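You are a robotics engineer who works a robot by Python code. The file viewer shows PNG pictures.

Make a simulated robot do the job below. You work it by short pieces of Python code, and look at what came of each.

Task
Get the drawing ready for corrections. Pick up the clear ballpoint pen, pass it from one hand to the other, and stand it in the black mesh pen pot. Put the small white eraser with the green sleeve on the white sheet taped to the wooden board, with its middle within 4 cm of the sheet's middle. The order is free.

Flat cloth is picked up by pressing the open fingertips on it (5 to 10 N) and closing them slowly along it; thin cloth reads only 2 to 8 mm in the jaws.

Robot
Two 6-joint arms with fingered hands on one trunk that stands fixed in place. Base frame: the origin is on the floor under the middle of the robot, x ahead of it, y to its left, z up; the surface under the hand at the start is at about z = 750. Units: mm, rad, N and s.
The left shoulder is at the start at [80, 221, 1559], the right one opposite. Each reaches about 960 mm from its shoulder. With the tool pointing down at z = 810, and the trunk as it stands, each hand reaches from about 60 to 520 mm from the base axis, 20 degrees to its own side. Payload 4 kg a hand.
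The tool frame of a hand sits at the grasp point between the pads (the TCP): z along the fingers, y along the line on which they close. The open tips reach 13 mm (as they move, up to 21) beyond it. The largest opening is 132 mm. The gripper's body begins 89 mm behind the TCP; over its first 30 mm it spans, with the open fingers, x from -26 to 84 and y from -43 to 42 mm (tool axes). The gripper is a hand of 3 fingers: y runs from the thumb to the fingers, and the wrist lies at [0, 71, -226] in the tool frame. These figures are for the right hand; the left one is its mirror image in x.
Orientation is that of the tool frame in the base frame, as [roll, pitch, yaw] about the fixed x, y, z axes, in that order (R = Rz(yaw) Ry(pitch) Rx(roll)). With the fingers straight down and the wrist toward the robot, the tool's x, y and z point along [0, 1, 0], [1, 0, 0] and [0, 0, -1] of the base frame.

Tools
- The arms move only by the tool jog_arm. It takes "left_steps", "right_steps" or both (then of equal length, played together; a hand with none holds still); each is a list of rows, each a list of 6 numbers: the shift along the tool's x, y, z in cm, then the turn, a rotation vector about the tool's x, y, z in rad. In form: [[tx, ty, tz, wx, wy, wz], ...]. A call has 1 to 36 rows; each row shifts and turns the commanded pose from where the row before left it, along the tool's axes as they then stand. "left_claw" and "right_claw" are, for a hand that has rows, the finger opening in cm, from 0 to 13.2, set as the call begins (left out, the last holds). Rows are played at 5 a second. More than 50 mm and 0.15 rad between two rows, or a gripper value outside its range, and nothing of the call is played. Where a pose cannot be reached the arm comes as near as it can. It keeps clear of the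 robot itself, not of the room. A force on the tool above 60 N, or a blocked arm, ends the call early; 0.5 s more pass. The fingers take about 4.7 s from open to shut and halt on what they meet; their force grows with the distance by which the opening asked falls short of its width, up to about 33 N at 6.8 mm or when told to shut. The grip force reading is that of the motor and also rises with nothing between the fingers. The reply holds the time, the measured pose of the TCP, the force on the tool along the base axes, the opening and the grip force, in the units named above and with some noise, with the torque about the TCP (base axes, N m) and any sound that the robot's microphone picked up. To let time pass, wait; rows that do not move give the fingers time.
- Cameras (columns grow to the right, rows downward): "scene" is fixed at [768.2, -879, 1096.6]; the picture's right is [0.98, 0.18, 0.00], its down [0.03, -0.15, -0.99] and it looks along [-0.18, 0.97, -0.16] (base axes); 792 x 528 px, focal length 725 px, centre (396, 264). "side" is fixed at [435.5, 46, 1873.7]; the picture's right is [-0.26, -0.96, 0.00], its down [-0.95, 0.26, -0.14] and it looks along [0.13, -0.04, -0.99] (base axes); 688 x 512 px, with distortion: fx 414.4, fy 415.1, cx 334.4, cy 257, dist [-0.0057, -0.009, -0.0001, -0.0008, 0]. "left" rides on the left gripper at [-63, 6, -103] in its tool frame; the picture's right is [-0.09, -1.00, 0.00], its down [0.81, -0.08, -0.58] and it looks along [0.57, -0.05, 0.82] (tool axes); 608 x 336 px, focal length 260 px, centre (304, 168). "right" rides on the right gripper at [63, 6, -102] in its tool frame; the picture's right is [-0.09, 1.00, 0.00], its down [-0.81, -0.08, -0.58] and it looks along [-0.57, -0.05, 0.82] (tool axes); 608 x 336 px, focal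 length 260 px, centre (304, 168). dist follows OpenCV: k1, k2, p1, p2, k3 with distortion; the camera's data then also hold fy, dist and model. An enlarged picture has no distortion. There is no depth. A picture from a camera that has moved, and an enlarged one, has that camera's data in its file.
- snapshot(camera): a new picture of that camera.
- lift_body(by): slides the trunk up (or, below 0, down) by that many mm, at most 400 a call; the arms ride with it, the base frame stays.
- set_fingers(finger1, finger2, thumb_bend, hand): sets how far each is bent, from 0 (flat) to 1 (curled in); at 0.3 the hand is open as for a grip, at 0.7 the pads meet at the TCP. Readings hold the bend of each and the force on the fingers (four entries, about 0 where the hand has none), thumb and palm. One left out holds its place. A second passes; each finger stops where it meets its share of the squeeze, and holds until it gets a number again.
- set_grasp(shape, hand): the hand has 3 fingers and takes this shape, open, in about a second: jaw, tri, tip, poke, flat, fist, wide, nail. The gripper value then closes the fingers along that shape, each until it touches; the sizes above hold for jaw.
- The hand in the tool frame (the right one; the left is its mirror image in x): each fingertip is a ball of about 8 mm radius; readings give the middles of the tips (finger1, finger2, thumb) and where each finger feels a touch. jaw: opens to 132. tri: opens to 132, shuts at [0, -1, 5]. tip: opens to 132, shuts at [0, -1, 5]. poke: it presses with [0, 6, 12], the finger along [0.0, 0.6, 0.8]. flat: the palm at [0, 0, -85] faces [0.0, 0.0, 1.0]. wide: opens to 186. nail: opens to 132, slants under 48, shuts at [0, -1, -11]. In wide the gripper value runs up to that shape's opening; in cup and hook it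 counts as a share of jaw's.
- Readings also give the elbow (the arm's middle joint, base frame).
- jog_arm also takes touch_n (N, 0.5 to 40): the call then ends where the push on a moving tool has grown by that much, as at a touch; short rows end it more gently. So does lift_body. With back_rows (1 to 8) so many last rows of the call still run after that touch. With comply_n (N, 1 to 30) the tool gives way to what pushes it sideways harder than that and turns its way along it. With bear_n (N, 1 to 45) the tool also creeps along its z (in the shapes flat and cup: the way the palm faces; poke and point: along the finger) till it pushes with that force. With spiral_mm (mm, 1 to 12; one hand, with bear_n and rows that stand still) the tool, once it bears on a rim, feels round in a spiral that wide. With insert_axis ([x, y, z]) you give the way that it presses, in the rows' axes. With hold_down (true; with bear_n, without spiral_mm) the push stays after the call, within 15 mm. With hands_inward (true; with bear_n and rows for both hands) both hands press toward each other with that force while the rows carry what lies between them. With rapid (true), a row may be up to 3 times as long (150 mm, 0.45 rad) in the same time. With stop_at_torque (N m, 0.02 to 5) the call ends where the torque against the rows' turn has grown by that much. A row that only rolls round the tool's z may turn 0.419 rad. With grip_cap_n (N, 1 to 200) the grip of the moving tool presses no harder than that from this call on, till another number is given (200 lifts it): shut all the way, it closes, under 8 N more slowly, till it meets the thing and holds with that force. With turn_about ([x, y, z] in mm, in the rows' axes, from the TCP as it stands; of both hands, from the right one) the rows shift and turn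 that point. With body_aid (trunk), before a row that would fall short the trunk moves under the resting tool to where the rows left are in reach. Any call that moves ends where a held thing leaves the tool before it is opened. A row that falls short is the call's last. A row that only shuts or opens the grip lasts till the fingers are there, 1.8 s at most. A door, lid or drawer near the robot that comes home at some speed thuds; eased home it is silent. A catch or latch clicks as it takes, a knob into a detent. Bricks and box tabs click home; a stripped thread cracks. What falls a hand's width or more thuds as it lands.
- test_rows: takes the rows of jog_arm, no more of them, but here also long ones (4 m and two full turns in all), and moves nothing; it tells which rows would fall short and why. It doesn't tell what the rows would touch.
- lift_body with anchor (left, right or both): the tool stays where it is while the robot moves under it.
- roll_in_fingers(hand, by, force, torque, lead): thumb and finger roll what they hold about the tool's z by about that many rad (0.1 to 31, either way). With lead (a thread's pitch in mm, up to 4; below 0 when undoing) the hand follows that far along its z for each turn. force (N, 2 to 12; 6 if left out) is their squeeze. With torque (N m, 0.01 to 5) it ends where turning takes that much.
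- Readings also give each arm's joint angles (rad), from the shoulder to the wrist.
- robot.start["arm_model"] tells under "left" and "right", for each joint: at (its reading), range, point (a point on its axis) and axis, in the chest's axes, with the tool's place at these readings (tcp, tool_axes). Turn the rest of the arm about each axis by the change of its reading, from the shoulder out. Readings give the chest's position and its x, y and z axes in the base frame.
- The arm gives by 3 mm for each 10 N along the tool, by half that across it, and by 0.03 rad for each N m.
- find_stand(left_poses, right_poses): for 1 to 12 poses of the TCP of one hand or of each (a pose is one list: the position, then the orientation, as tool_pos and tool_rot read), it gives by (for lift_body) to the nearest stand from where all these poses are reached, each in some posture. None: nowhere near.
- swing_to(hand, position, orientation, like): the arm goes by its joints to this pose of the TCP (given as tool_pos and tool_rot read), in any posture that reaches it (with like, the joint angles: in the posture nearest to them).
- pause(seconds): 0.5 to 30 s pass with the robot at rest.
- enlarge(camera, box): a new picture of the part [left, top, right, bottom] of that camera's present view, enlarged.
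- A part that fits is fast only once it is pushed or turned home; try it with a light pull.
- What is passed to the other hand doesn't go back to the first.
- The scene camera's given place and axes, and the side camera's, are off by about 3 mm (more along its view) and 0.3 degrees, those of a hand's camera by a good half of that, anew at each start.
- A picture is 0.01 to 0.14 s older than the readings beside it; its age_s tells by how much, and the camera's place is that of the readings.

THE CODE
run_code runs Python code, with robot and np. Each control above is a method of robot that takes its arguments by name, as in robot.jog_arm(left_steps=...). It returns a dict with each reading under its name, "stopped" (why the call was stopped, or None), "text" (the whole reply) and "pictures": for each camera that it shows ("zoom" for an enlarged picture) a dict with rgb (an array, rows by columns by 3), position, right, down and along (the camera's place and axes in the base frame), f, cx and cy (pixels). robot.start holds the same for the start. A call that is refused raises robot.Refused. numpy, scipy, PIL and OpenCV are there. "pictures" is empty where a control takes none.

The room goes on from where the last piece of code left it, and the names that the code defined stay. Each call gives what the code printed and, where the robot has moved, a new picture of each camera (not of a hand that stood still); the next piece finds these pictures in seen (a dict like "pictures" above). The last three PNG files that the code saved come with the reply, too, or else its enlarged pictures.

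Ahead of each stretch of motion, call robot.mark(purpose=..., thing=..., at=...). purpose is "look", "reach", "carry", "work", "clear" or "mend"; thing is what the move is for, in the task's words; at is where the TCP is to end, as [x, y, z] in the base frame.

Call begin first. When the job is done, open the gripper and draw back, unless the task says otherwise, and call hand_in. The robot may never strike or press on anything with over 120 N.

Request:
begin()

```text
The code runs in /workdir/runs/start0.
time: 0.0
left_tool_pos: [599.9, 220.9, 941.9]
left_tool_rot: [-3.14, 0.0, 1.57]
left_ft_force: [-0.2, 0.2, 0.7]
left_wrist_torque: [-0.03, 0.0, 0.01]
left_width: 132.0
left_finger_force: 0.0
left_shape: jaw
left_bend: [0.3, 0.3, 0.3]
left_finger forces: [0.0, 0.0, 0.0, 0.0, 0.2, 0.0]
left_fingertips: [[-11.7, 74.1, 4.8], [12.2, 74.3, 5.4], [0.3, -75.3, 3.9]]
left_joint angles: [0.0, 0.677, 0.0, 0.648, 0.0, -2.021, 0.0]
left_elbow: [344.3, 220.7, 1289.0]
right_tool_pos: [600.2, -221.3, 942.9]
right_tool_rot: [-3.14, 0.001, 1.571]
right_ft_force: [-0.9, -0.3, 0.1]
right_wrist_torque: [-0.01, 0.02, 0.0]
right_width: 131.9
right_finger_force: 0.1
right_shape: jaw
right_bend: [0.3, 0.3, 0.3]
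right_finger forces: [0.0, 0.0, 0.1, 0.0, 0.0, 0.0]
right_fingertips: [[11.6, 73.1, 4.9], [-11.9, 74.0, 4.4], [0.4, -75.6, 4.6]]
right_joint angles: [0.0, 0.675, 0.0, 0.651, 0.0, -2.023, 0.0]
right_elbow: [343.7, -220.1, 1287.7]
trunk travel left (down, up): [-811.0, 29.0]
chest position: [4.8, 0.2, 1558.0]
chest axes: [[1.0, 0.0, -0.0036], [0.0, 1.0, 0.0], [0.0036, 0.0, 1.0]]
at 0 s; pictures: scene, right, left, side
```

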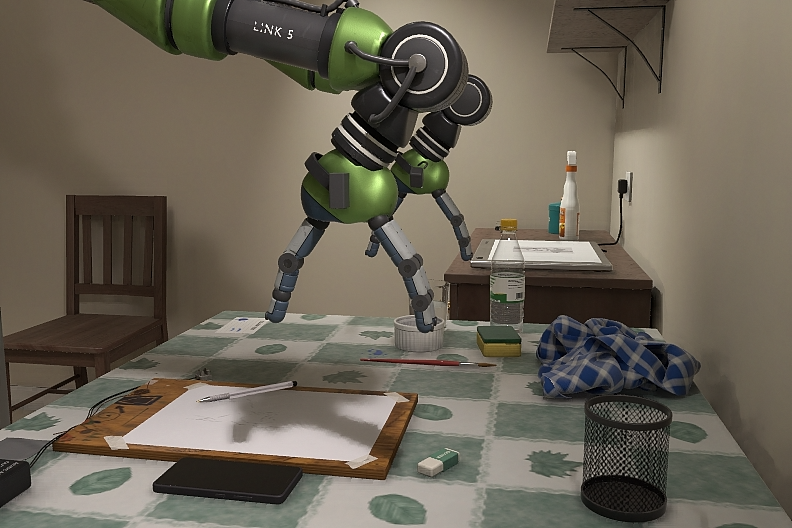

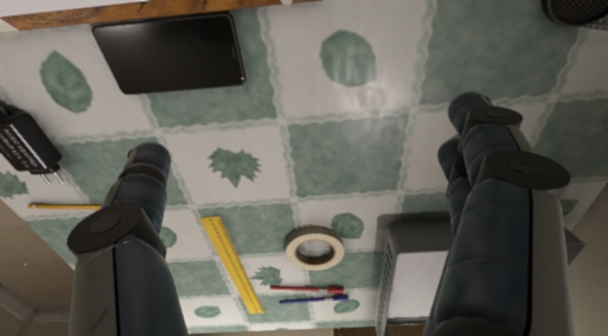

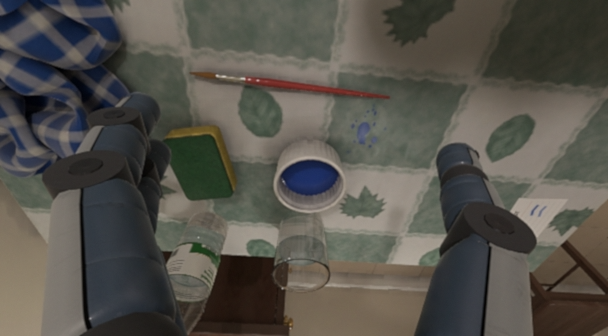

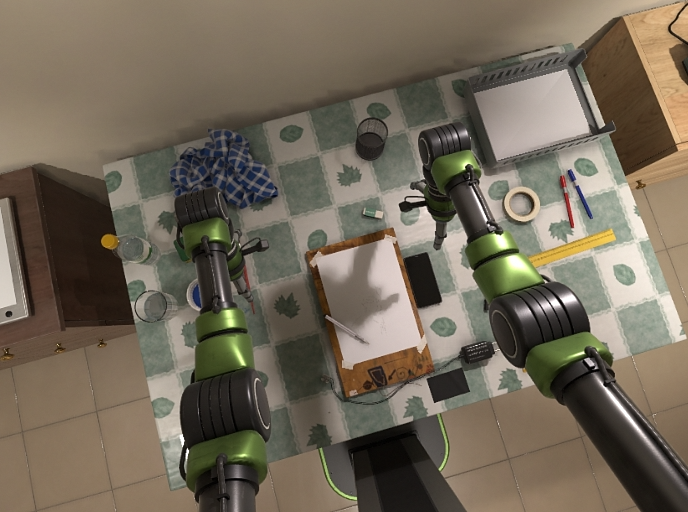

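```python
import json
from PIL import Image
S=robot.start
print(S.keys())
print(json.dumps(S['arm_model'],default=str)[:4000])
for k,v in S['pictures'].items():
    print(k,{a:(b if a!='rgb' else b.shape) for a,b in v.items()})
def enl(cam,box,name):
    r=robot.enlarge(camera=cam,box=box)
    p=r['pictures']['zoom']
    Image.fromarray(p['rgb']).save(name+'.png')
    print(name,{a:(b if a!='rgb' else b.shape) for a,b in p.items()})
    return p
z1=enl('side',[295,215,445,405],'z1')
z2=enl('scene',[170,360,330,430],'z2')
z3=enl('side',[340,105,420,230],'z3')
```

```text
dict_keys(['stopped', 'text', 'time', 'left_tool_pos', 'left_tool_rot', 'left_ft_force', 'left_wrist_torque', 'left_width', 'left_finger_force', 'left_shape', 'left_bend', 'left_finger forces', 'left_fingertips', 'left_joint angles', 'left_elbow', 'right_tool_pos', 'right_tool_rot', 'right_ft_force', 'right_wrist_torque', 'right_width', 'right_finger_force', 'right_shape', 'right_bend', 'right_finger forces', 'right_fingertips', 'right_joint angles', 'right_elbow', 'trunk travel left (down, up)', 'chest position', 'chest axes', 'pictures', 'arm_model'])
{"left": {"at": [0.0, 0.67719, 0.0, 0.64769, 0.0, -2.02092, 0.0], "range": [[-1.8675, 1.8675], [-1.15192, 2.16421], [0.0, 0.0], [0.03491, 2.56563], [-2.86234, 2.86234], [-2.00713, 2.00713], [-3.00197, 3.00197]], "point": [[74.0, 220.9, 104.0], [74.4, 220.9, 0.4], [145.2, 220.9, -87.0], [339.9, 220.9, -267.1], [437.1, 220.9, -330.2], [662.9, 220.9, -386.0], [618.2, 220.9, -439.8]], "axis": [[-0.0036, 0.0, 1.0], [0.0, -1.0, 0.0], [0.0, 0.0, 0.0], [0.0, -1.0, 0.0], [-0.9708, 0.0, 0.2398], [0.0, -1.0, 0.0], [0.6383, 0.0, 0.7698]], "slides": [false, false, false, false, false, false, false], "tcp": [593.5, 220.9, -612.0], "tool_axes": [[-0.0001, 1.0, 0.0], [1.0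, 0.0001, 0.0059], [0.0059, 0.0, -1.0]]}, "right": {"at": [0.0, 0.67614, 0.0, 0.65136, -0.00035, -2.02353, 0.00017], "range": [[-1.8675, 1.8675], [-1.15192, 2.16421], [0.0, 0.0], [0.03491, 2.56563], [-2.86234, 2.86234], [-2.00713, 2.00713], [-3.00197, 3.00197]], "point": [[74.0, -220.8, 104.0], [74.4, -220.8, 0.4], [145.1, -220.8, -87.1], [339.7, -220.8, -267.4], [437.0, -220.8, -330.2], [662.9, -220.8, -385.4], [618.2, -220.8, -439.3]], "axis": [[0.0036, 0.0, -1.0], [0.0, -1.0, 0.0], [0.0, 0.0, 0.0], [0.0, -1.0, 0.0], [0.9714, 0.0, -0.2374], [0.0001, -1.0, 0.0003], [-0.6383, -0.0003, -0.7698]], "slides": [false, false, false, false, false, false, false], "tcp": [593.5, -220.9, -611.4], "tool_axes": [[0.0, 1.0, -0.0004], [1.0, 0.0, 0.0058], [0.0058, -0.0004, -1.0]]}}
scene {'position': array([ 768.2, -879. , 1096.6]), 'right': array([0.9835, 0.1807, 0.    ]), 'down': array([ 0.0281, -0.1529, -0.9878]), 'along': array([-0.1785,  0.9716, -0.1554]), 'f': 725.3, 'cx': 396.0, 'cy': 264.0, 'age_s': 0.136, 'rgb': (528, 792, 3)}
right {'position': array([ 607. , -159. , 1044.9]), 'right': array([ 0.9957, -0.0924, -0.0017]), 'down': array([-0.0746, -0.8138,  0.5762]), 'along': array([-0.0546, -0.5736, -0.8173]), 'f': 259.7, 'cx': 304.0, 'cy': 168.0, 'age_s': 0.131, 'rgb': (336, 608, 3)}
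left {'position': array([ 607.2,  158.6, 1043.8]), 'right': array([-0.9959, -0.0902,  0.0021]), 'down': array([-0.0725,  0.8142,  0.576 ]), 'along': array([-0.0536,  0.5735, -0.8175]), 'f': 259.7, 'cx': 304.0, 'cy': 168.0, 'age_s': 0.116, 'rgb': (336, 608, 3)}
side {'position': array([ 435.5,   46. , 1873.7]), 'right': array([-0.2644, -0.9644,  0.    ]), 'down': array([-0.9549,  0.2618, -0.1398]), 'along': array([ 0.1348, -0.037 , -0.9902]), 'f': 414.4, 'cx': 334.4, 'cy': 257.0, 'fy': 415.1, 'dist': array([-0.0057, -0.009 , -0.0001, -0.0008,  0.    ]), 'model': 'radial', 'age_s': 0.133, 'rgb': (512, 688, 3)}
z1 {'position': array([ 435.5,   46. , 1873.7]), 'right': array([-0.2644, -0.9644,  0.    ]), 'down': array([-0.9549,  0.2618, -0.1398]), 'along': array([ 0.1348, -0.037 , -0.9902]), 'f': 1111.4, 'cx': 248.0, 'cy': 112.5, 'age_s': 0.133, 'rgb': (510, 688, 3)}
z2 {'position': array([ 768.2, -879. , 1096.6]), 'right': array([0.9835, 0.1807, 0.    ]), 'down': array([ 0.0281, -0.1529, -0.9878]), 'along': array([-0.1785,  0.9716, -0.1554]), 'f': 3590.4, 'cx': 1118.7, 'cy': -384.5, 'age_s': 0.136, 'rgb': (528, 792, 3)}
z3 {'position': array([ 435.5,   46. , 1873.7]), 'right': array([-0.2644, -0.9644,  0.    ]), 'down': array([-0.9549,  0.2618, -0.1398]), 'along': array([ 0.1348, -0.037 , -0.9902]), 'f': 1689.8, 'cx': 157.4, 'cy': 619.6, 'age_s': 0.133, 'rgb': (510, 688, 3)}
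at 0 s; pictures: z1.png, z2.png, z3.png
```

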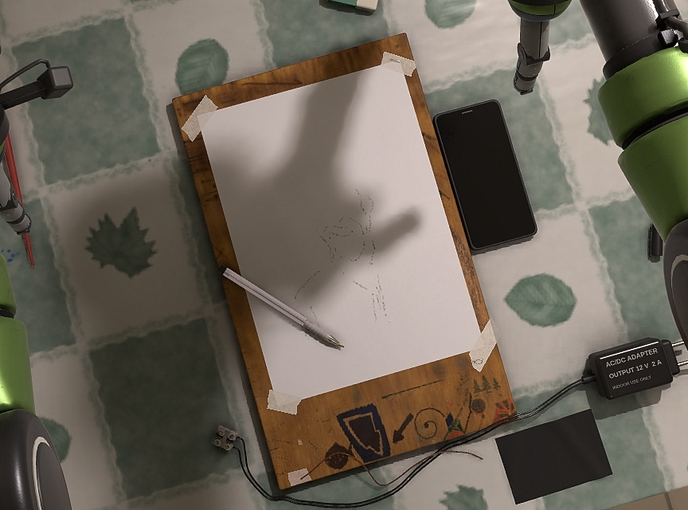

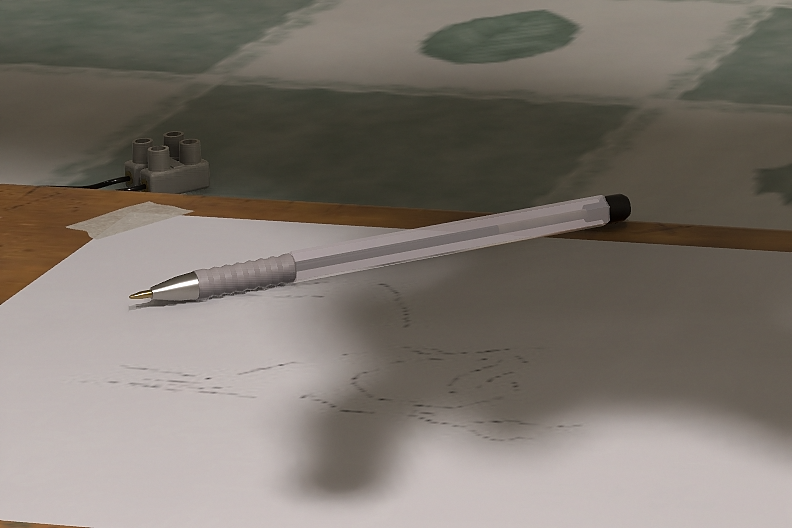

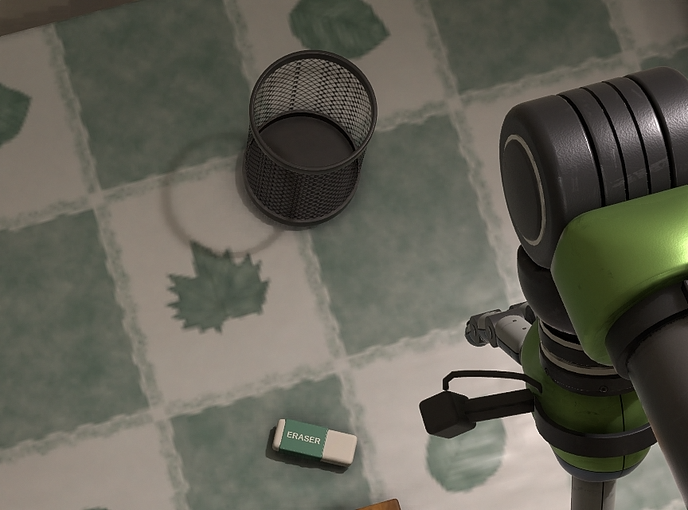

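```python
z4=enl('side',[315,303,380,353],'z4')
z5=enl('scene',[390,425,490,495],'z5')
z6=enl('side',[350,195,400,232],'z6')
```

```text
z4 {'position': array([ 435.5,   46. , 1873.7]), 'right': array([-0.2644, -0.9644,  0.    ]), 'down': array([-0.9549,  0.2618, -0.1398]), 'along': array([ 0.1348, -0.037 , -0.9902]), 'f': 4227.4, 'cx': 209.6, 'cy': -468.7, 'age_s': 0.133, 'rgb': (510, 688, 3)}
z5 {'position': array([ 768.2, -879. , 1096.6]), 'right': array([0.9835, 0.1807, 0.    ]), 'down': array([ 0.0281, -0.1529, -0.9878]), 'along': array([-0.1785,  0.9716, -0.1554]), 'f': 5471.1, 'cx': 64.1, 'cy': -1214.4, 'age_s': 0.136, 'rgb': (528, 792, 3)}
z6 {'position': array([ 435.5,   46. , 1873.7]), 'right': array([-0.2644, -0.9644,  0.    ]), 'down': array([-0.9549,  0.2618, -0.1398]), 'along': array([ 0.1348, -0.037 , -0.9902]), 'f': 5697.4, 'cx': -214.5, 'cy': 852.3, 'age_s': 0.133, 'rgb': (510, 688, 3)}
at 0 s; pictures: z4.png, z5.png, z6.png
```

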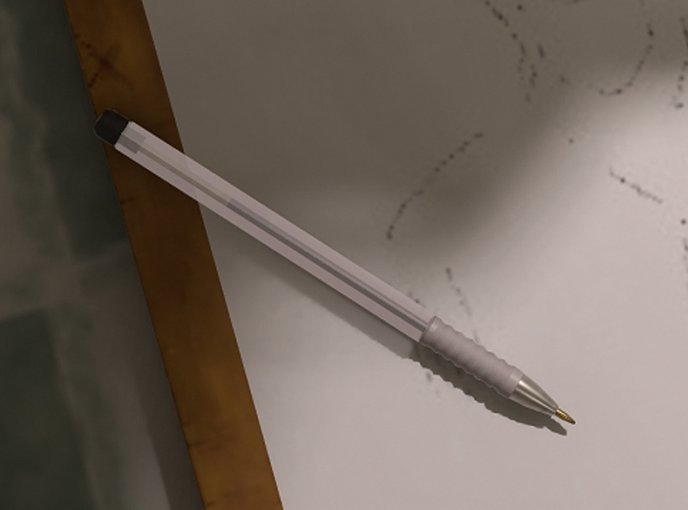

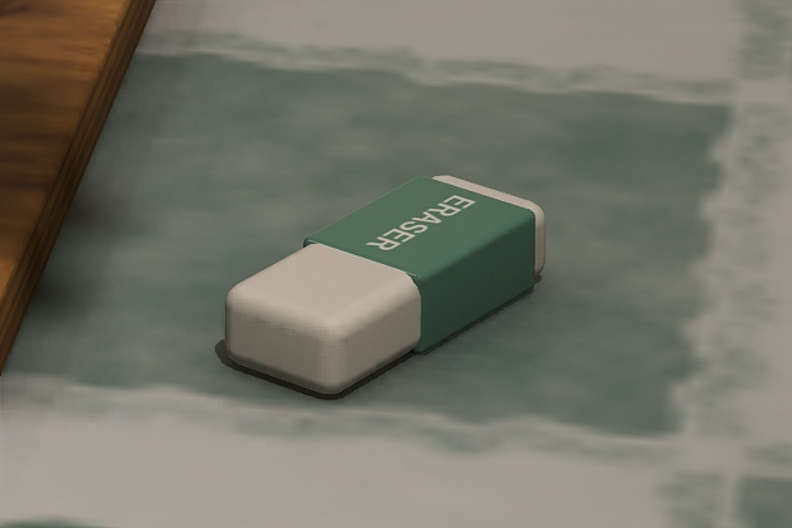

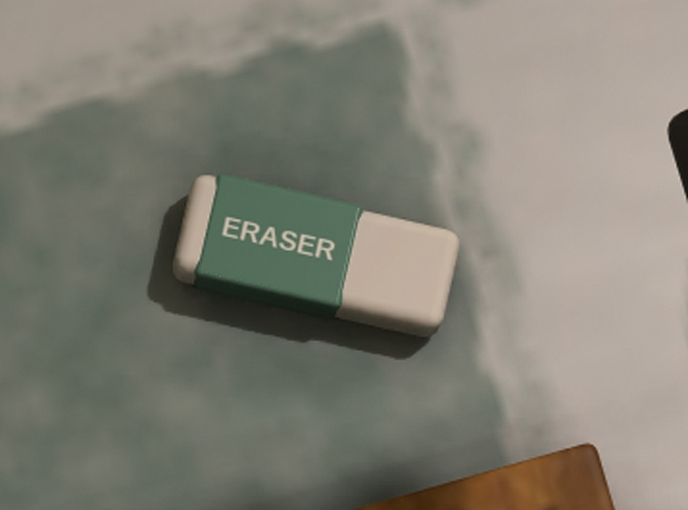

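```python
z7=enl('scene',[540,385,720,528],'z7')
z8=enl('scene',[40,345,440,505],'z8')
z9=enl('side',[490,140,640,280],'z9')
```

```text
z7 {'position': array([ 768.2, -879. , 1096.6]), 'right': array([0.9835, 0.1807, 0.    ]), 'down': array([ 0.0281, -0.1529, -0.9878]), 'along': array([-0.1785,  0.9716, -0.1554]), 'f': 2678.2, 'cx': -468.0, 'cy': -446.8, 'age_s': 0.136, 'rgb': (528, 792, 3)}
z8 {'position': array([ 768.2, -879. , 1096.6]), 'right': array([0.9835, 0.1807, 0.    ]), 'down': array([ 0.0281, -0.1529, -0.9878]), 'along': array([-0.1785,  0.9716, -0.1554]), 'f': 1436.2, 'cx': 704.9, 'cy': 5.3, 'age_s': 0.136, 'rgb': (528, 792, 3)}
z9 {'position': array([ 435.5,   46. , 1873.7]), 'right': array([-0.2644, -0.9644,  0.    ]), 'down': array([-0.9549,  0.2618, -0.1398]), 'along': array([ 0.1348, -0.037 , -0.9902]), 'f': 1498.8, 'cx': -495.7, 'cy': 425.8, 'age_s': 0.133, 'rgb': (510, 688, 3)}
at 0 s; pictures: z7.png, z8.png, z9.png
```

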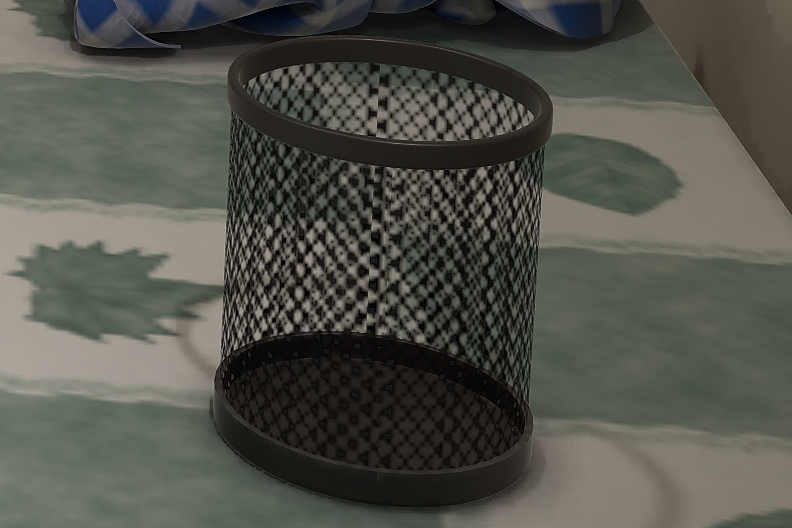

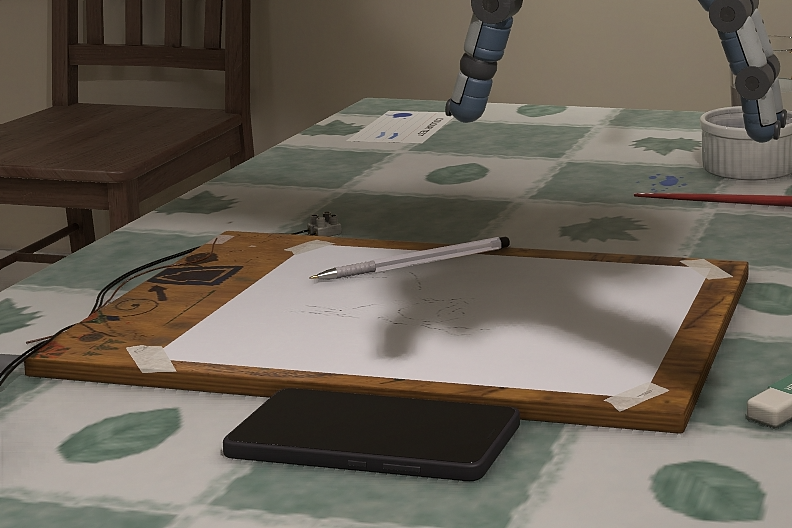

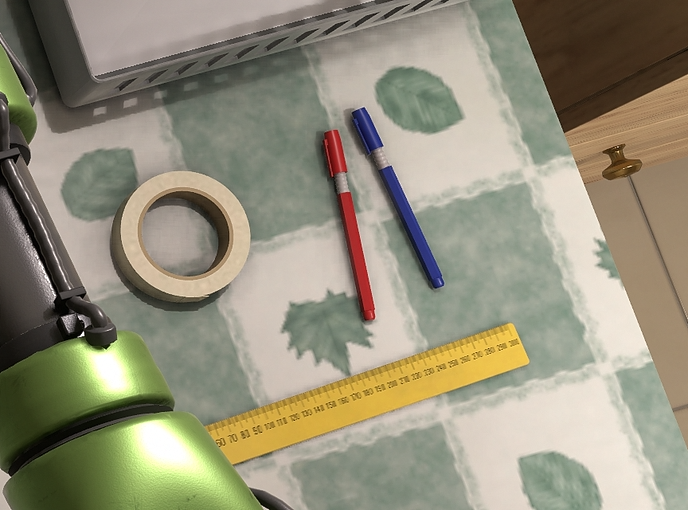

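```python
np.set_printoptions(precision=3,suppress=True,linewidth=150)
def ray(p,u,v):
    d=np.array(p['along'])+np.array(p['right'])*(u-p['cx'])/p['f']+np.array(p['down'])*(v-p['cy'])/p.get('fy',p['f'])
    return np.array(p['position'],float),d/np.linalg.norm(d)
def tri(*obs):
    A=np.zeros((3,3));b=np.zeros(3);rs=[ray(*o) for o in obs]
    for o,d in rs:
        M=np.eye(3)-np.outer(d,d);A+=M;b+=M@o
    x=np.linalg.solve(A,b)
    return x,[round(float(np.linalg.norm(np.cross(x-o,d))),1) for o,d in rs]
def onz(p,u,v,z):
    o,d=ray(p,u,v);return o+d*(z-o[2])/d[2]
def proj(p,X):
    d=np.array(X)-p['position'];zz=d@p['along']
    return np.array([p['cx']+p['f']*(d@p['right'])/zz,p['cy']+p.get('fy',p['f'])*(d@p['down'])/zz])
print('pen tip',tri((z4,575,422),(z2,129,297)))
print('pen end',tri((z4,100,121),(z2,628,206)))
print('grip/body',tri((z4,428,331),(z2,295,267)))
print('cone/grip',tri((z4,517,387),(z2,197,286)))
print('eraser sleeve corners top', tri((z6,361,208),(z5,416,279)), tri((z6,339,304),(z5,305,241)),tri((z6,219,175),(z5,533,209)),tri((z6,198,270),(z5,423,177)))
print('sleeve bottom', onz(z5,421,353,750),onz(z5,534,289,750), onz(z6,336,318,750),onz(z6,196,286,750))
print('board corners top',tri((z1,405,33),(z8,688,419)),tri((z1,173,98),(z8,748,262)),tri((z1,278,488),(z8,226,232)),tri((z1,517,419),(z8,25,360)))
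print('pot rim',tri((z3,313,110),(z7,390,90)),'bottom',tri((z3,303,168),(z7,374,420)))
```

```text
pen tip (array([340.507, -23.885, 768.064]), [1.9, 1.9])
pen end (array([447.038,  73.636, 767.786]), [2.4, 2.4])
grip/body (array([373.466,   6.546, 767.994]), [2.9, 2.9])
cone/grip (array([353.526, -11.724, 767.709]), [2.6, 2.6])
eraser sleeve corners top (array([ 682.834, -140.789,  763.059]), [1.0, 1.0]) (array([ 665.252, -131.025,  763.148]), [1.2, 1.2]) (array([ 696.919, -115.143,  763.727]), [1.2, 1.2]) (array([ 679.444, -105.762,  763.388]), [1.3, 1.3])
sleeve bottom [ 684.163 -136.149  750.   ] [ 698.116 -111.556  750.   ] [ 664.133 -131.952  750.   ] [ 677.968 -106.512  750.   ]
board corners top (array([ 626.45 , -171.585,  759.7  ]), [2.6, 2.6]) (array([622.369,  73.999, 763.163]), [1.4, 1.4]) (array([227.731,  73.764, 762.275]), [1.2, 1.2]) (array([ 229.808, -166.761,  761.337]), [2.8, 2.8])
pot rim (array([ 867.621, -175.702,  847.476]), [0.8, 0.8]) bottom (array([ 867.503, -177.069,  755.557]), [1.0, 1.0])
at 0 s; pictures: none, as the robot has not moved
```

```python
from scipy.spatial.transform import Rotation as Rot, Slerp
from scipy.optimize import least_squares, minimize
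AM=S['arm_model']
CH0=np.array(S['chest position']);CA=np.array(S['chest axes']).T
IDX=[0,1,3,4,5,6]
def rv(v): return Rot.from_rotvec(v).as_matrix()
def rod(a,t):
    K=np.array([[0,-a[2],a[1]],[a[2],0,-a[0]],[-a[1],a[0],0]]);return np.eye(3)+np.sin(t)*K+(1-np.cos(t))*K@K
def fk(h,q,dz=0,pts=False):
    m=AM[h];R=np.eye(3);t=np.zeros(3);P=[]
    for k,i in enumerate(IDX):
        a=np.array(m['axis'][i]);a/=np.linalg.norm(a);p=np.array(m['point'][i])
        P.append(R@p+t)
        Ri=rod(a,q[k]-m['at'][i]);t=t+R@(p-Ri@p);R=R@Ri
    c=CH0+[0,0,dz]
    pos=CA@(R@np.array(m['tcp'])+t)+c;RR=CA@R@np.array(m['tool_axes']).T
    if pts: return pos,RR,[CA@p+c for p in P]
    return pos,RR
def lim(h): return np.array(AM[h]['range'])[IDX]
def ik(h,pos,R,q0,dz=0):
    def f(q):
        p,Q=fk(h,q,dz);return np.r_[(p-pos)/200,Rot.from_matrix(Q@R.T).as_rotvec()]
    r=least_squares(f,q0,method='lm')
    L=lim(h);return r.x,np.linalg.norm(r.fun),np.minimum(r.x-L[:,0],L[:,1]-r.x).min()
def down(a):
    a=np.radians(a);x=np.array([np.cos(a),np.sin(a),0]);z=np.array([0,0,-1.]);return np.c_[x,np.cross(z,x),z]
def rpy(R): return Rot.from_matrix(R).as_euler('xyz')
def Rm(e): return Rot.from_euler('xyz',e).as_matrix()
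qL0=np.array(S['left_joint angles'])[IDX];qR0=np.array(S['right_joint angles'])[IDX]
print(fk('left',qL0),fk('right',qR0))
# eraser outline (top face) and sheet
E=[onz(z6,u,v,762) for u,v in [(195,172),(463,228),(440,328),(172,268)]];print(np.array(E),np.mean(E,0))
SH=[onz(z1,u,v,761.5) for u,v in [(198,114),(402,60),(486,346),(279,404)]];print(np.array(SH),np.mean(SH,0))
print('pen width',np.linalg.norm(onz(z4,131,122,767)-onz(z4,115,147,767)),np.linalg.norm(onz(z4,437,317,767)-onz(z4,419,344,767)))
print('pot dia',np.linalg.norm(onz(z3,248,110,847)-onz(z3,378,110,847)))
for dz in [29,0,-30,-60,-100]:
    for z in [770,830]:
        print('pen',dz,z,ik('left',np.array([394,25,z]),down(42.5),qL0,dz))
for dz in [-250,-280,-300,-320,-340]:
    for z in [764,800]:
        print('eraser',dz,z,ik('right',np.array([678,-130,z]),down(61.2),qR0,dz))
print(robot.find_stand(right_poses=[[678,-130,764]+list(rpy(down(61.2)))])['text'])
print(robot.find_stand(right_poses=[[678,-130,764]+list(rpy(down(241.2)))])['text'])
print(robot.find_stand(left_poses=[[394,25,765]+list(rpy(down(42.5)))])['text'])
```

```text
(array([596.069, 221.1  , 943.849]), array([[-0.   ,  1.   ,  0.002],
       [ 1.   ,  0.   ,  0.   ],
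       [ 0.   ,  0.002, -1.   ]])) (array([ 595.394, -220.602,  943.746]), array([[-0.   ,  1.   ,  0.001],
       [ 1.   ,  0.   ,  0.   ],
       [ 0.   ,  0.001, -1.   ]]))
[[ 697.94  -111.106  762.   ]
 [ 672.684 -159.681  762.   ]
 [ 654.238 -149.509  762.   ]
 [ 680.193 -101.266  762.   ]] [ 676.264 -130.391  762.   ]
[[ 598.79    53.569  761.5  ]
 [ 597.503 -160.925  761.5  ]
 [ 301.936 -159.645  761.5  ]
 [ 302.249   51.162  761.5  ]] [450.12 -53.96 761.5 ]
pen width 7.627544389869884 8.289485616006235
pot dia 83.31428810373806
pen 29 770 (array([-0.599,  0.53 ,  0.211, -0.149, -1.389, -0.154]), np.float64(0.05772711478678827), np.float64(0.17634696828424296))
pen 29 830 (array([-0.6  ,  0.307,  0.805, -0.15 , -1.795, -0.21 ]), np.float64(1.1382068629590237e-15), np.float64(0.21253011121370768))
pen 0 770 (array([-0.6  ,  0.427,  0.496, -0.146, -1.607, -0.182]), np.float64(4.0712641307569607e-16), np.float64(0.39997763781357687))
pen 0 830 (array([-0.6  ,  0.248,  0.988, -0.156, -1.917, -0.23 ]), np.float64(5.787413291680345e-16), np.float64(0.09010450837324813))
pen -30 770 (array([-0.6  ,  0.31 ,  0.797, -0.15 , -1.79 , -0.209]), np.float64(8.109116198994521e-16), np.float64(0.2172700868549624))
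pen -30 830 (array([-0.6  ,  0.208,  1.138, -0.163, -2.025, -0.249]), np.float64(1.4865824269153031e-15), np.float64(-0.018244532330949248))
pen -60 770 (array([-0.6  ,  0.248,  0.988, -0.156, -1.917, -0.23 ]), np.float64(5.787413291680345e-16), np.float64(0.09010450837324813))
pen -60 830 (array([-0.6  ,  0.181,  1.264, -0.172, -2.124, -0.268]), np.float64(1.1597244639907071e-15), np.float64(-0.11666173563829929))
pen -100 770 (array([-0.6  ,  0.197,  1.182, -0.166, -2.059, -0.255]), np.float64(2.4389262291008813e-16), np.float64(-0.051908941052926316))
pen -100 830 (array([-0.6  ,  0.161,  1.409, -0.188, -2.246, -0.295]), np.float64(2.2634503215965307e-15), np.float64(-0.23881240934824044))
eraser -250 764 (array([-0.086,  1.02 ,  0.211,  0.375, -1.787,  0.563]), np.float64(0.048054150102785236), np.float64(0.17639912607909267))
eraser -250 800 (array([-0.085,  1.047,  0.254,  0.385, -1.887,  0.597]), np.float64(1.8255036223978842e-15), np.float64(0.11994367955532881))
eraser -280 764 (array([-0.085,  1.059,  0.211,  0.381, -1.854,  0.584]), np.float64(0.0071842577850309355), np.float64(0.15331271166738047))
eraser -280 800 (array([-0.085,  0.936,  0.568,  0.419, -2.074,  0.684]), np.float64(6.121186701360763e-16), np.float64(-0.0669548628991885))
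eraser -300 764 (array([-0.085,  0.967,  0.46 ,  0.403, -2.003,  0.649]), np.float64(6.9532580366547855e-16), np.float64(0.004028134968030894))
eraser -300 800 (array([-0.085,  0.917,  0.663,  0.438, -2.144,  0.721]), np.float64(1.310287191374718e-15), np.float64(-0.13651014045854204))
eraser -320 764 (array([-0.085,  0.931,  0.589,  0.423, -2.089,  0.692]), np.float64(6.466363743933872e-16), np.float64(-0.08206157244617751))
eraser -320 800 (array([-0.085,  0.91 ,  0.736,  0.458, -2.203,  0.755]), np.float64(1.1750597963008646e-15), np.float64(-0.19553352445980732))
eraser -340 764 (array([-0.085,  0.915,  0.679,  0.442, -2.156,  0.728]), np.float64(6.712903793048603e-16), np.float64(-0.14897972668891057))
eraser -340 800 (array([-0.085,  0.909,  0.795,  0.478, -2.255,  0.789]), np.float64(1.5378838812181152e-15), np.float64(-0.24794528123507487))
by: None
by: -400.0
by: None
at 0 s; pictures: scene, side
```

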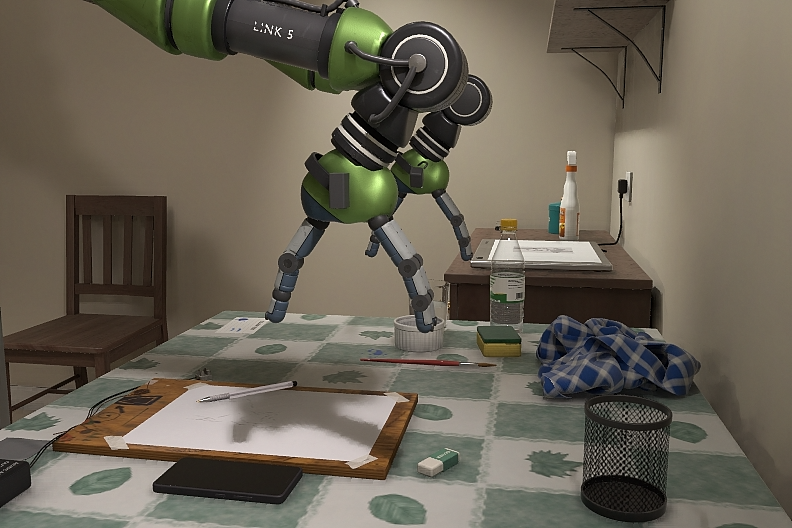

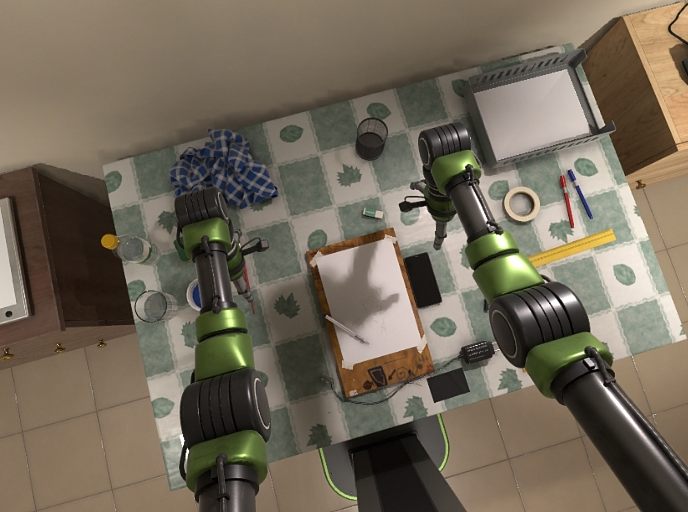

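```python
def rows_from(p0,R0,poses):
    out=[]
    for p,R in poses:
        out.append([float(v) for v in np.r_[R0.T@(np.array(p)-p0)/10,Rot.from_matrix(R0.T@R).as_rotvec()]]);p0,R0=np.array(p,float),R
    return out
cur={h:(np.array(S[h+'_tool_pos']),Rm(S[h+'_tool_rot'])) for h in ['left','right']}
def test(h,poses):
    r=robot.test_rows(**{h+'_steps':rows_from(*cur[h],poses)});return r['text']
print(test('left',[([394,25,830],down(42.5)),([394,25,800],down(42.5)),([394,25,765],down(42.5)),([394,25,752],down(42.5))]))
print(test('left',[([500,120,900],down(160)),([394,25,830],down(222.5)),([394,25,800],down(222.5)),([394,25,765],down(222.5))]))
for a,z in [(42.5,830),(42.5,800),(222.5,765),(222.5,830)]:
    print(a,z,robot.find_stand(left_poses=[[394,25,z]+list(rpy(down(a)))])['text'],robot.find_stand(right_poses=[[394,25,z]+list(rpy(down(a)))])['text'])
for a in [-28,152,242]:
    print(a,robot.find_stand(right_poses=[[676,-130,764]+list(rpy(down(a)))])['text'],robot.find_stand(left_poses=[[676,-130,764]+list(rpy(down(a)))])['text'])
```

```text
left hand would fall short: row 1, 4 (row 1: joint 5 at its end (1 is at the shoulder); short by 295.0 mm and 0.803 rad; the last pose is in reach with the trunk moved by -100.0 mm; with body_aid the robot looks for a place from which the rows are in reach)
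left fingertips at the last pose, as now bent (base frame): [[434.0, -38.0, 748.0], [452.0, -22.0, 748.0], [342.0, 80.0, 749.0]]
left hand would fall short: row 1 (row 1: joint 5 at its end (1 is at the shoulder); short by 140.0 mm and 1.152 rad; another posture of the arm reaches the last pose; with body_aid the robot looks for a place from which the rows are in reach)
left fingertips at the last pose, as now bent (base frame): [[352.0, 87.0, 761.0], [334.0, 71.0, 761.0], [444.0, -30.0, 762.0]]
42.5 830 by: 0.0 by: -100.0
42.5 800 by: None by: -200.0
222.5 765 by: -100.0 by: -200.0
222.5 830 by: -100.0 by: -100.0
-28 by: -500.0 by: None
152 by: None by: None
242 by: -400.0 by: None
at 0 s; pictures: scene, side
```

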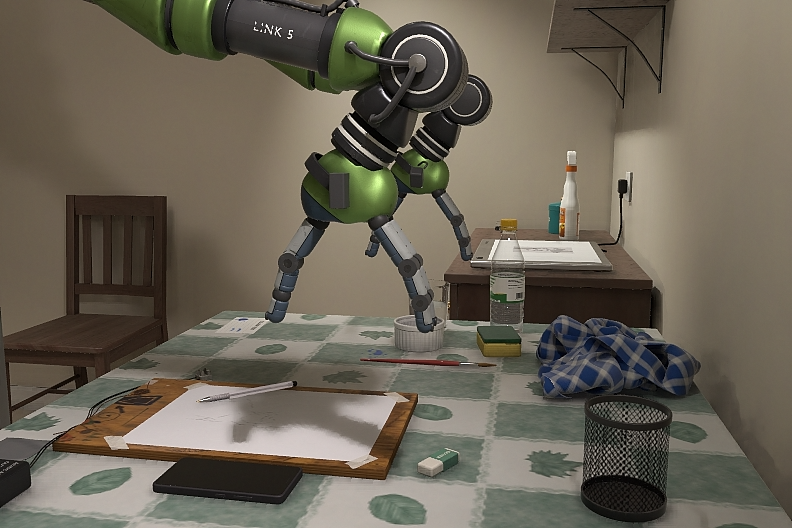

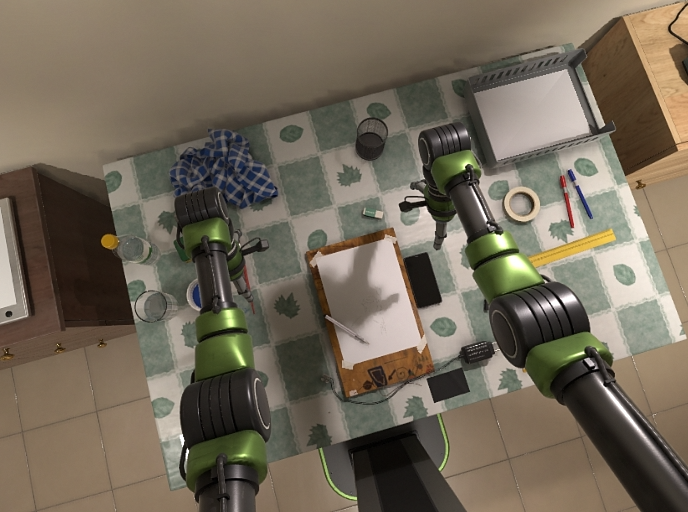

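```python
def pot_R(az,pitch,camup):
    az,pt=np.radians([az,pitch]);z=np.array([np.cos(az)*np.cos(pt),np.sin(az)*np.cos(pt),-np.sin(pt)])
    x=np.array([np.cos(az)*np.sin(pt),np.sin(az)*np.sin(pt),np.cos(pt)])*(1 if camup else -1)
    return np.c_[x,np.cross(z,x),z]
def allik(h,p,R,dz):
    out=[]
    for j5 in [-2,0,2]:
        for j7 in [-2,0,2]:
            q,e,m=ik(h,np.array(p,float),R,np.array([0,.4,1.,j5,-1.,j7]),dz)
            q=(q+np.pi)%(2*np.pi)-np.pi;L=lim(h);m=np.minimum(q-L[:,0],L[:,1]-q).min()
            if e<1e-4 and q[2]>0.2 and not any(np.allclose(q,o[0],atol=1e-2) for o in out): out.append((q,round(m,2)))
    return out
for dz in [-250,-300]:
    for cu in [True,False]:
        for az in [0,25]:
            for z in [876,1000]:
                print('pot',dz,cu,az,z,allik('right',[880,-176,z],pot_R(az,12,cu),dz))
    for a in [242,-28]:
        for z in [764,850]:
            print('er',dz,a,z,allik('right',[676,-130,z],down(a),dz))
    print('sheet',dz,allik('right',[450,-53,778],down(242),dz))
    print('penL',dz,allik('left',[394,25,760],down(222.5),dz))
```

```text
pot -250 True 0 876 [(array([ 0.045,  0.636,  0.731, -1.587,  0.742, -3.133]), np.float64(-0.13)), (array([ 0.045,  0.636,  0.731,  1.555, -0.742,  0.009]), np.float64(0.7))]
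pot -250 True 0 1000 [(array([ 0.045,  0.583,  1.189, -1.988,  0.832, -2.572]), np.float64(0.43)), (array([ 0.045,  0.583,  1.189,  1.153, -0.832,  0.57 ]), np.float64(1.15))]
pot -250 True 25 876 []
pot -250 True 25 1000 [(array([ 0.177,  0.81 ,  0.783, -1.741,  1.329, -2.943]), np.float64(0.06)), (array([ 0.177,  0.811,  0.782,  1.4  , -1.329,  0.199]), np.float64(0.68))]
pot -250 False 0 876 [(array([-0.196,  0.696,  0.623, -1.568, -0.889,  0.06 ]), np.float64(0.59)), (array([-0.196,  0.696,  0.623,  1.574,  0.889, -3.082]), np.float64(-0.08))]
pot -250 False 0 1000 [(array([-0.196,  0.618,  1.129, -1.244, -0.962, -0.471]), np.float64(1.05)), (array([-0.196,  0.618,  1.129,  1.898,  0.961,  2.671]), np.float64(0.33))]
pot -250 False 25 876 [(array([-0.027,  0.591,  0.811, -1.576, -0.296, -0.081]), np.float64(0.78)), (array([-0.027,  0.591,  0.811,  1.565,  0.296,  3.061]), np.float64(-0.06))]
pot -250 False 25 1000 [(array([-0.027,  0.552,  1.24 , -0.677, -0.484, -1.039]), np.float64(1.2)), (array([-0.027,  0.552,  1.24 ,  2.464,  0.483,  2.103]), np.float64(0.4))]
er -250 242 764 [(array([-0.228,  0.472,  1.204, -0.479, -1.158, -2.348]), np.float64(0.65)), (array([-0.228,  0.472,  1.204,  2.663,  1.157,  0.794]), np.float64(0.2))]
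er -250 242 850 [(array([-0.228,  0.501,  1.41 , -0.446, -1.368, -2.457]), np.float64(0.54)), (array([-0.228,  0.501,  1.41 ,  2.696,  1.367,  0.684]), np.float64(0.17))]
er -250 -28 764 [(array([-0.05 ,  0.524,  1.12 , -2.531,  1.294, -1.097]), np.float64(0.33)), (array([-0.05 ,  0.524,  1.12 ,  0.611, -1.295,  2.045]), np.float64(0.71))]
er -250 -28 850 [(array([-0.05 ,  0.546,  1.335,  0.587, -1.491,  2.18 ]), np.float64(0.52)), (array([-0.05 ,  0.546,  1.336, -2.555,  1.491, -0.961]), np.float64(0.31))]
sheet -250 [(array([-0.577, -0.018,  1.907, -0.598, -1.516, -2.158]), np.float64(0.49)), (array([-0.577, -0.018,  1.907,  2.543,  1.515,  0.983]), np.float64(0.32))]
penL -250 [(array([-0.494, -0.198,  2.033,  0.231, -1.174,  2.791]), np.float64(0.21)), (array([-0.494, -0.199,  2.033, -2.911,  1.174, -0.351]), np.float64(-0.05))]
pot -300 True 0 876 [(array([ 0.045,  0.587,  0.965, -1.784,  0.763, -2.863]), np.float64(0.14)), (array([ 0.045,  0.587,  0.965,  1.358, -0.764,  0.278]), np.float64(0.93))]
pot -300 True 0 1000 [(array([ 0.045,  0.606,  1.295, -2.088,  0.891, -2.419]), np.float64(0.58)), (array([ 0.045,  0.607,  1.295,  1.053, -0.891,  0.723]), np.float64(1.12))]
pot -300 True 25 876 []
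pot -300 True 25 1000 [(array([ 0.177,  0.807,  0.934, -1.775,  1.357, -2.793]), np.float64(0.21)), (array([ 0.177,  0.807,  0.934,  1.367, -1.357,  0.348]), np.float64(0.65))]
pot -300 False 0 876 [(array([-0.196,  0.63 ,  0.891, -1.406, -0.906, -0.199]), np.float64(0.86)), (array([-0.196,  0.63 ,  0.891,  1.735,  0.906,  2.943]), np.float64(0.06))]
pot -300 False 0 1000 [(array([-0.196,  0.639,  1.239, -1.162, -1.009, -0.618]), np.float64(1.0)), (array([-0.196,  0.638,  1.239,  1.979,  1.009,  2.524]), np.float64(0.48))]
pot -300 False 25 876 [(array([-0.027,  0.552,  1.025, -1.055, -0.342, -0.628]), np.float64(0.99)), (array([-0.027,  0.552,  1.025,  2.086,  0.341,  2.513]), np.float64(0.49))]
pot -300 False 25 1000 [(array([-0.027,  0.579,  1.343, -0.551, -0.59 , -1.185]), np.float64(1.22)), (array([-0.027,  0.579,  1.343,  2.59 ,  0.59 ,  1.957]), np.float64(0.27))]
er -300 242 764 [(array([-0.228,  0.482,  1.334, -0.456, -1.282, -2.415]), np.float64(0.59)), (array([-0.228,  0.482,  1.334,  2.686,  1.282,  0.727]), np.float64(0.18))]
er -300 242 850 [(array([-0.228,  0.541,  1.494, -0.438, -1.481, -2.511]), np.float64(0.49)), (array([-0.228,  0.541,  1.494,  2.704,  1.48 ,  0.63 ]), np.float64(0.16))]
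er -300 -28 764 [(array([-0.05 ,  0.529,  1.257, -2.549,  1.412, -1.015]), np.float64(0.31)), (array([-0.05 ,  0.529,  1.257,  0.593, -1.412,  2.127]), np.float64(0.6))]
er -300 -28 850 [(array([-0.05 ,  0.583,  1.422,  0.585, -1.594,  2.249]), np.float64(0.41)), (array([-0.05 ,  0.583,  1.423, -2.557,  1.594, -0.893]), np.float64(0.31))]
sheet -300 [(array([-0.577,  0.02 ,  2.017, -0.599, -1.637, -2.241]), np.float64(0.37)), (array([-0.577,  0.02 ,  2.017,  2.543,  1.637,  0.901]), np.float64(0.32))]
penL -300 [(array([-0.494, -0.167,  2.154,  0.22 , -1.323,  2.826]), np.float64(0.18)), (array([-0.494, -0.167,  2.154, -2.922,  1.322, -0.315]), np.float64(-0.06))]
at 0 s; pictures: none, as the robot has not moved
```

```python
def penframe(az,el,roll):
    x=np.array([np.cos(az)*np.cos(el),np.sin(az)*np.cos(el),np.sin(el)])
    z=np.array([np.cos(az)*np.sin(el),np.sin(az)*np.sin(el),-np.cos(el)])
    z=rod(x,roll)@z
    return np.c_[x,np.cross(z,x),z]
qpen=ik('left',np.array([394,25,790.]),down(42.5),qL0,-35)[0]
def evalh(v,camup,show=False):
    c=np.array(v[:3])*100
    RL=penframe(v[3],v[4],v[5]);RR=penframe(v[3],v[4],v[6])
    pR=c+RL[:,0]*52
    if not camup: RR=RR@np.diag([-1,-1,1.])
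    qpot=np.array([0.045,0.6,1.25,1.1,-.86,.65]) if camup else np.array([-.15,.6,1.25,-1.05,-.85,-.7])
    ql,el,ml=ik('left',c,RL,qpen,-35);ql2,el2,ml2=ik('left',c,RL,ql,-280)
    qr,er,mr=ik('right',pR,RR,(qR0+qpot)/2,-35);qr2,er2,mr2=ik('right',pR,RR,qr,-280)
    W=np.array([1.5,1.5,1,.7,.7,.5])
    cost=np.linalg.norm(W*(ql-qpen))+0.7*np.linalg.norm(W*(qr-qR0))+np.linalg.norm(W*(qr2-qpot))
    pen=100*(el+er+er2+el2)+sum(20*max(0,.25-m) for m in [ml,mr,mr2,ml2])+sum(20*max(0,q[4]+.4)+20*max(0,.7-q[2]) for q in [ql,qr,qr2,ql2])
    pen+=20*max(0,np.radians(100)-(v[6]-v[5]))+20*max(0,9.5-v[2])
    if show: print(camup,'cost',cost,pen,'c',c,'deg',np.degrees(v[3:]),'\n',ql,ql2,'\n',qr,qr2,'\nzL',RL[:,2],'zR',RR[:,2],'pen',RL[:,0])
    return cost+pen
import time
for cu in [True,False]:
    for v0 in ([5.5,0,10.5,0,.3,-.9,.9],[6,0,11,0.3,1.0,-.9,.9]):
        t=time.time()
        r=minimize(evalh,v0,args=(cu,),method='COBYLA',options=dict(maxiter=150,rhobeg=.3));evalh(r.x,cu,True);print(time.time()-t)
```

```text
True cost 3.142561934136223 5.827475170300643e-13 c [ 615.838  -20.289 1037.179] deg [ 12.48   46.474 -68.697  45.66 ] 
 [-0.212  0.051  1.596  0.253 -0.753 -1.462] [-0.212  0.256  2.097  0.174 -1.444 -1.298] 
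 [ 0.027  0.465  1.052  1.507 -1.757  0.693] [ 0.027  0.583  1.59   1.636 -1.757  1.362] 
zL [ 0.459 -0.853 -0.25 ] zR [ 0.34   0.808 -0.481] pen [0.672 0.149 0.725]
2.8896281719207764
True cost 3.2991336961514213 5.893867130523483e-13 c [ 605.059   39.393 1088.897] deg [ 12.681  45.505 -58.95   52.808] 
 [-0.152 -0.009  1.88   0.066 -1.028 -1.346] [-0.152  0.35   2.252  0.057 -1.757 -1.301] 
 [-0.069  0.5    1.094  1.61  -1.757  0.806] [-0.069  0.662  1.558  1.712 -1.699  1.437] 
zL [ 0.547 -0.755 -0.361] zR [ 0.246  0.872 -0.424] pen [0.684 0.154 0.713]
3.1583898067474365
False cost 3.883675341130945 7.692952831472434e-13 c [ 604.749   30.138 1047.906] deg [ 33.444  39.044 -74.016  57.333] 
 [-0.202 -0.07   1.759  0.036 -0.818 -1.013] [-0.202  0.175  2.251  0.026 -1.556 -0.989] 
 [-0.151  0.49   1.224  0.582 -1.255 -2.164] [-0.151  0.716  1.59   0.561 -1.757 -1.847] 
zL [ 0.675 -0.707 -0.214] zR [-0.18   0.89  -0.419] pen [0.648 0.428 0.63 ]
2.2483630180358887
False cost 3.7634646326282843 4.78679974217513e-13 c [ 631.056   -0.834 1098.135] deg [ 34.654  55.953 -49.917  51.079] 
 [-0.551  0.07   1.78  -0.795 -1.25  -0.489] [-0.551  0.399  2.149 -0.761 -1.757 -0.975] 
 [-0.069  0.393  1.464  0.694 -1.136 -2.267] [-0.069  0.692  1.751  0.62  -1.606 -1.905] 
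zL [ 0.874 -0.326 -0.361] zR [-0.014  0.936 -0.352] pen [0.461 0.318 0.829]
2.3360486030578613
at 0 s; pictures: none, as the robot has not moved
```

```python
last=S
def meas(h,r=None):
    r=r or last;return np.array(r[h+'_tool_pos']),Rm(r[h+'_tool_rot'])
def qm(h,r=None):
    r=r or last;return np.array(r[h+'_joint angles'])[IDX]
def dzm(): return last['chest position'][2]-CH0[2]
robot.mark(purpose='reach',thing='clear ballpoint pen',at=[392,23,762])
last=robot.set_grasp(shape='nail',hand='left')
print(last['text'])
```

```text
time: 0.9
left_tool_pos: [599.9, 220.5, 941.6]
left_tool_rot: [-3.14, 0.0, 1.57]
left_ft_force: [-1.2, 0.6, 0.4]
left_wrist_torque: [-0.02, 0.03, 0.0]
left_width: 132.0
left_finger_force: 0.0
left_shape: nail
left_bend: [0.3, 0.3, 0.3]
left_finger forces: [0.0, 0.0, 0.1, 0.1, 0.0, 0.0]
left_fingertips: [[-11.7, 74.1, 4.8], [12.2, 74.3, 5.4], [0.3, -75.3, 3.9]]
left_joint angles: [0.0, 0.679, 0.0, 0.642, 0.0, -2.019, 0.0]
left_elbow: [345.8, 221.6, 1290.2]
right_tool_pos: [600.1, -221.4, 943.0]
right_tool_rot: [-3.14, 0.001, 1.571]
right_ft_force: [-0.6, 0.6, 0.6]
right_wrist_torque: [0.01, -0.01, 0.0]
right_width: 131.9
right_finger_force: 0.1
right_shape: jaw
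right_bend: [0.3, 0.3, 0.3]
right_finger forces: [0.1, 0.0, 0.1, 0.0, 0.0, 0.0]
right_fingertips: [[11.6, 73.1, 4.9], [-11.9, 74.0, 4.4], [0.4, -75.6, 4.6]]
right_joint angles: [0.0, 0.675, 0.0, 0.651, 0.0, -2.025, 0.0]
right_elbow: [343.7, -220.1, 1287.7]
trunk travel left (down, up): [-811.0, 29.0]
chest position: [4.9, 0.2, 1558.0]
chest axes: [[1.0, 0.0, -0.0036], [0.0, 1.0, 0.0], [0.0036, 0.0, 1.0]]
at 1 s; pictures: scene, side
```

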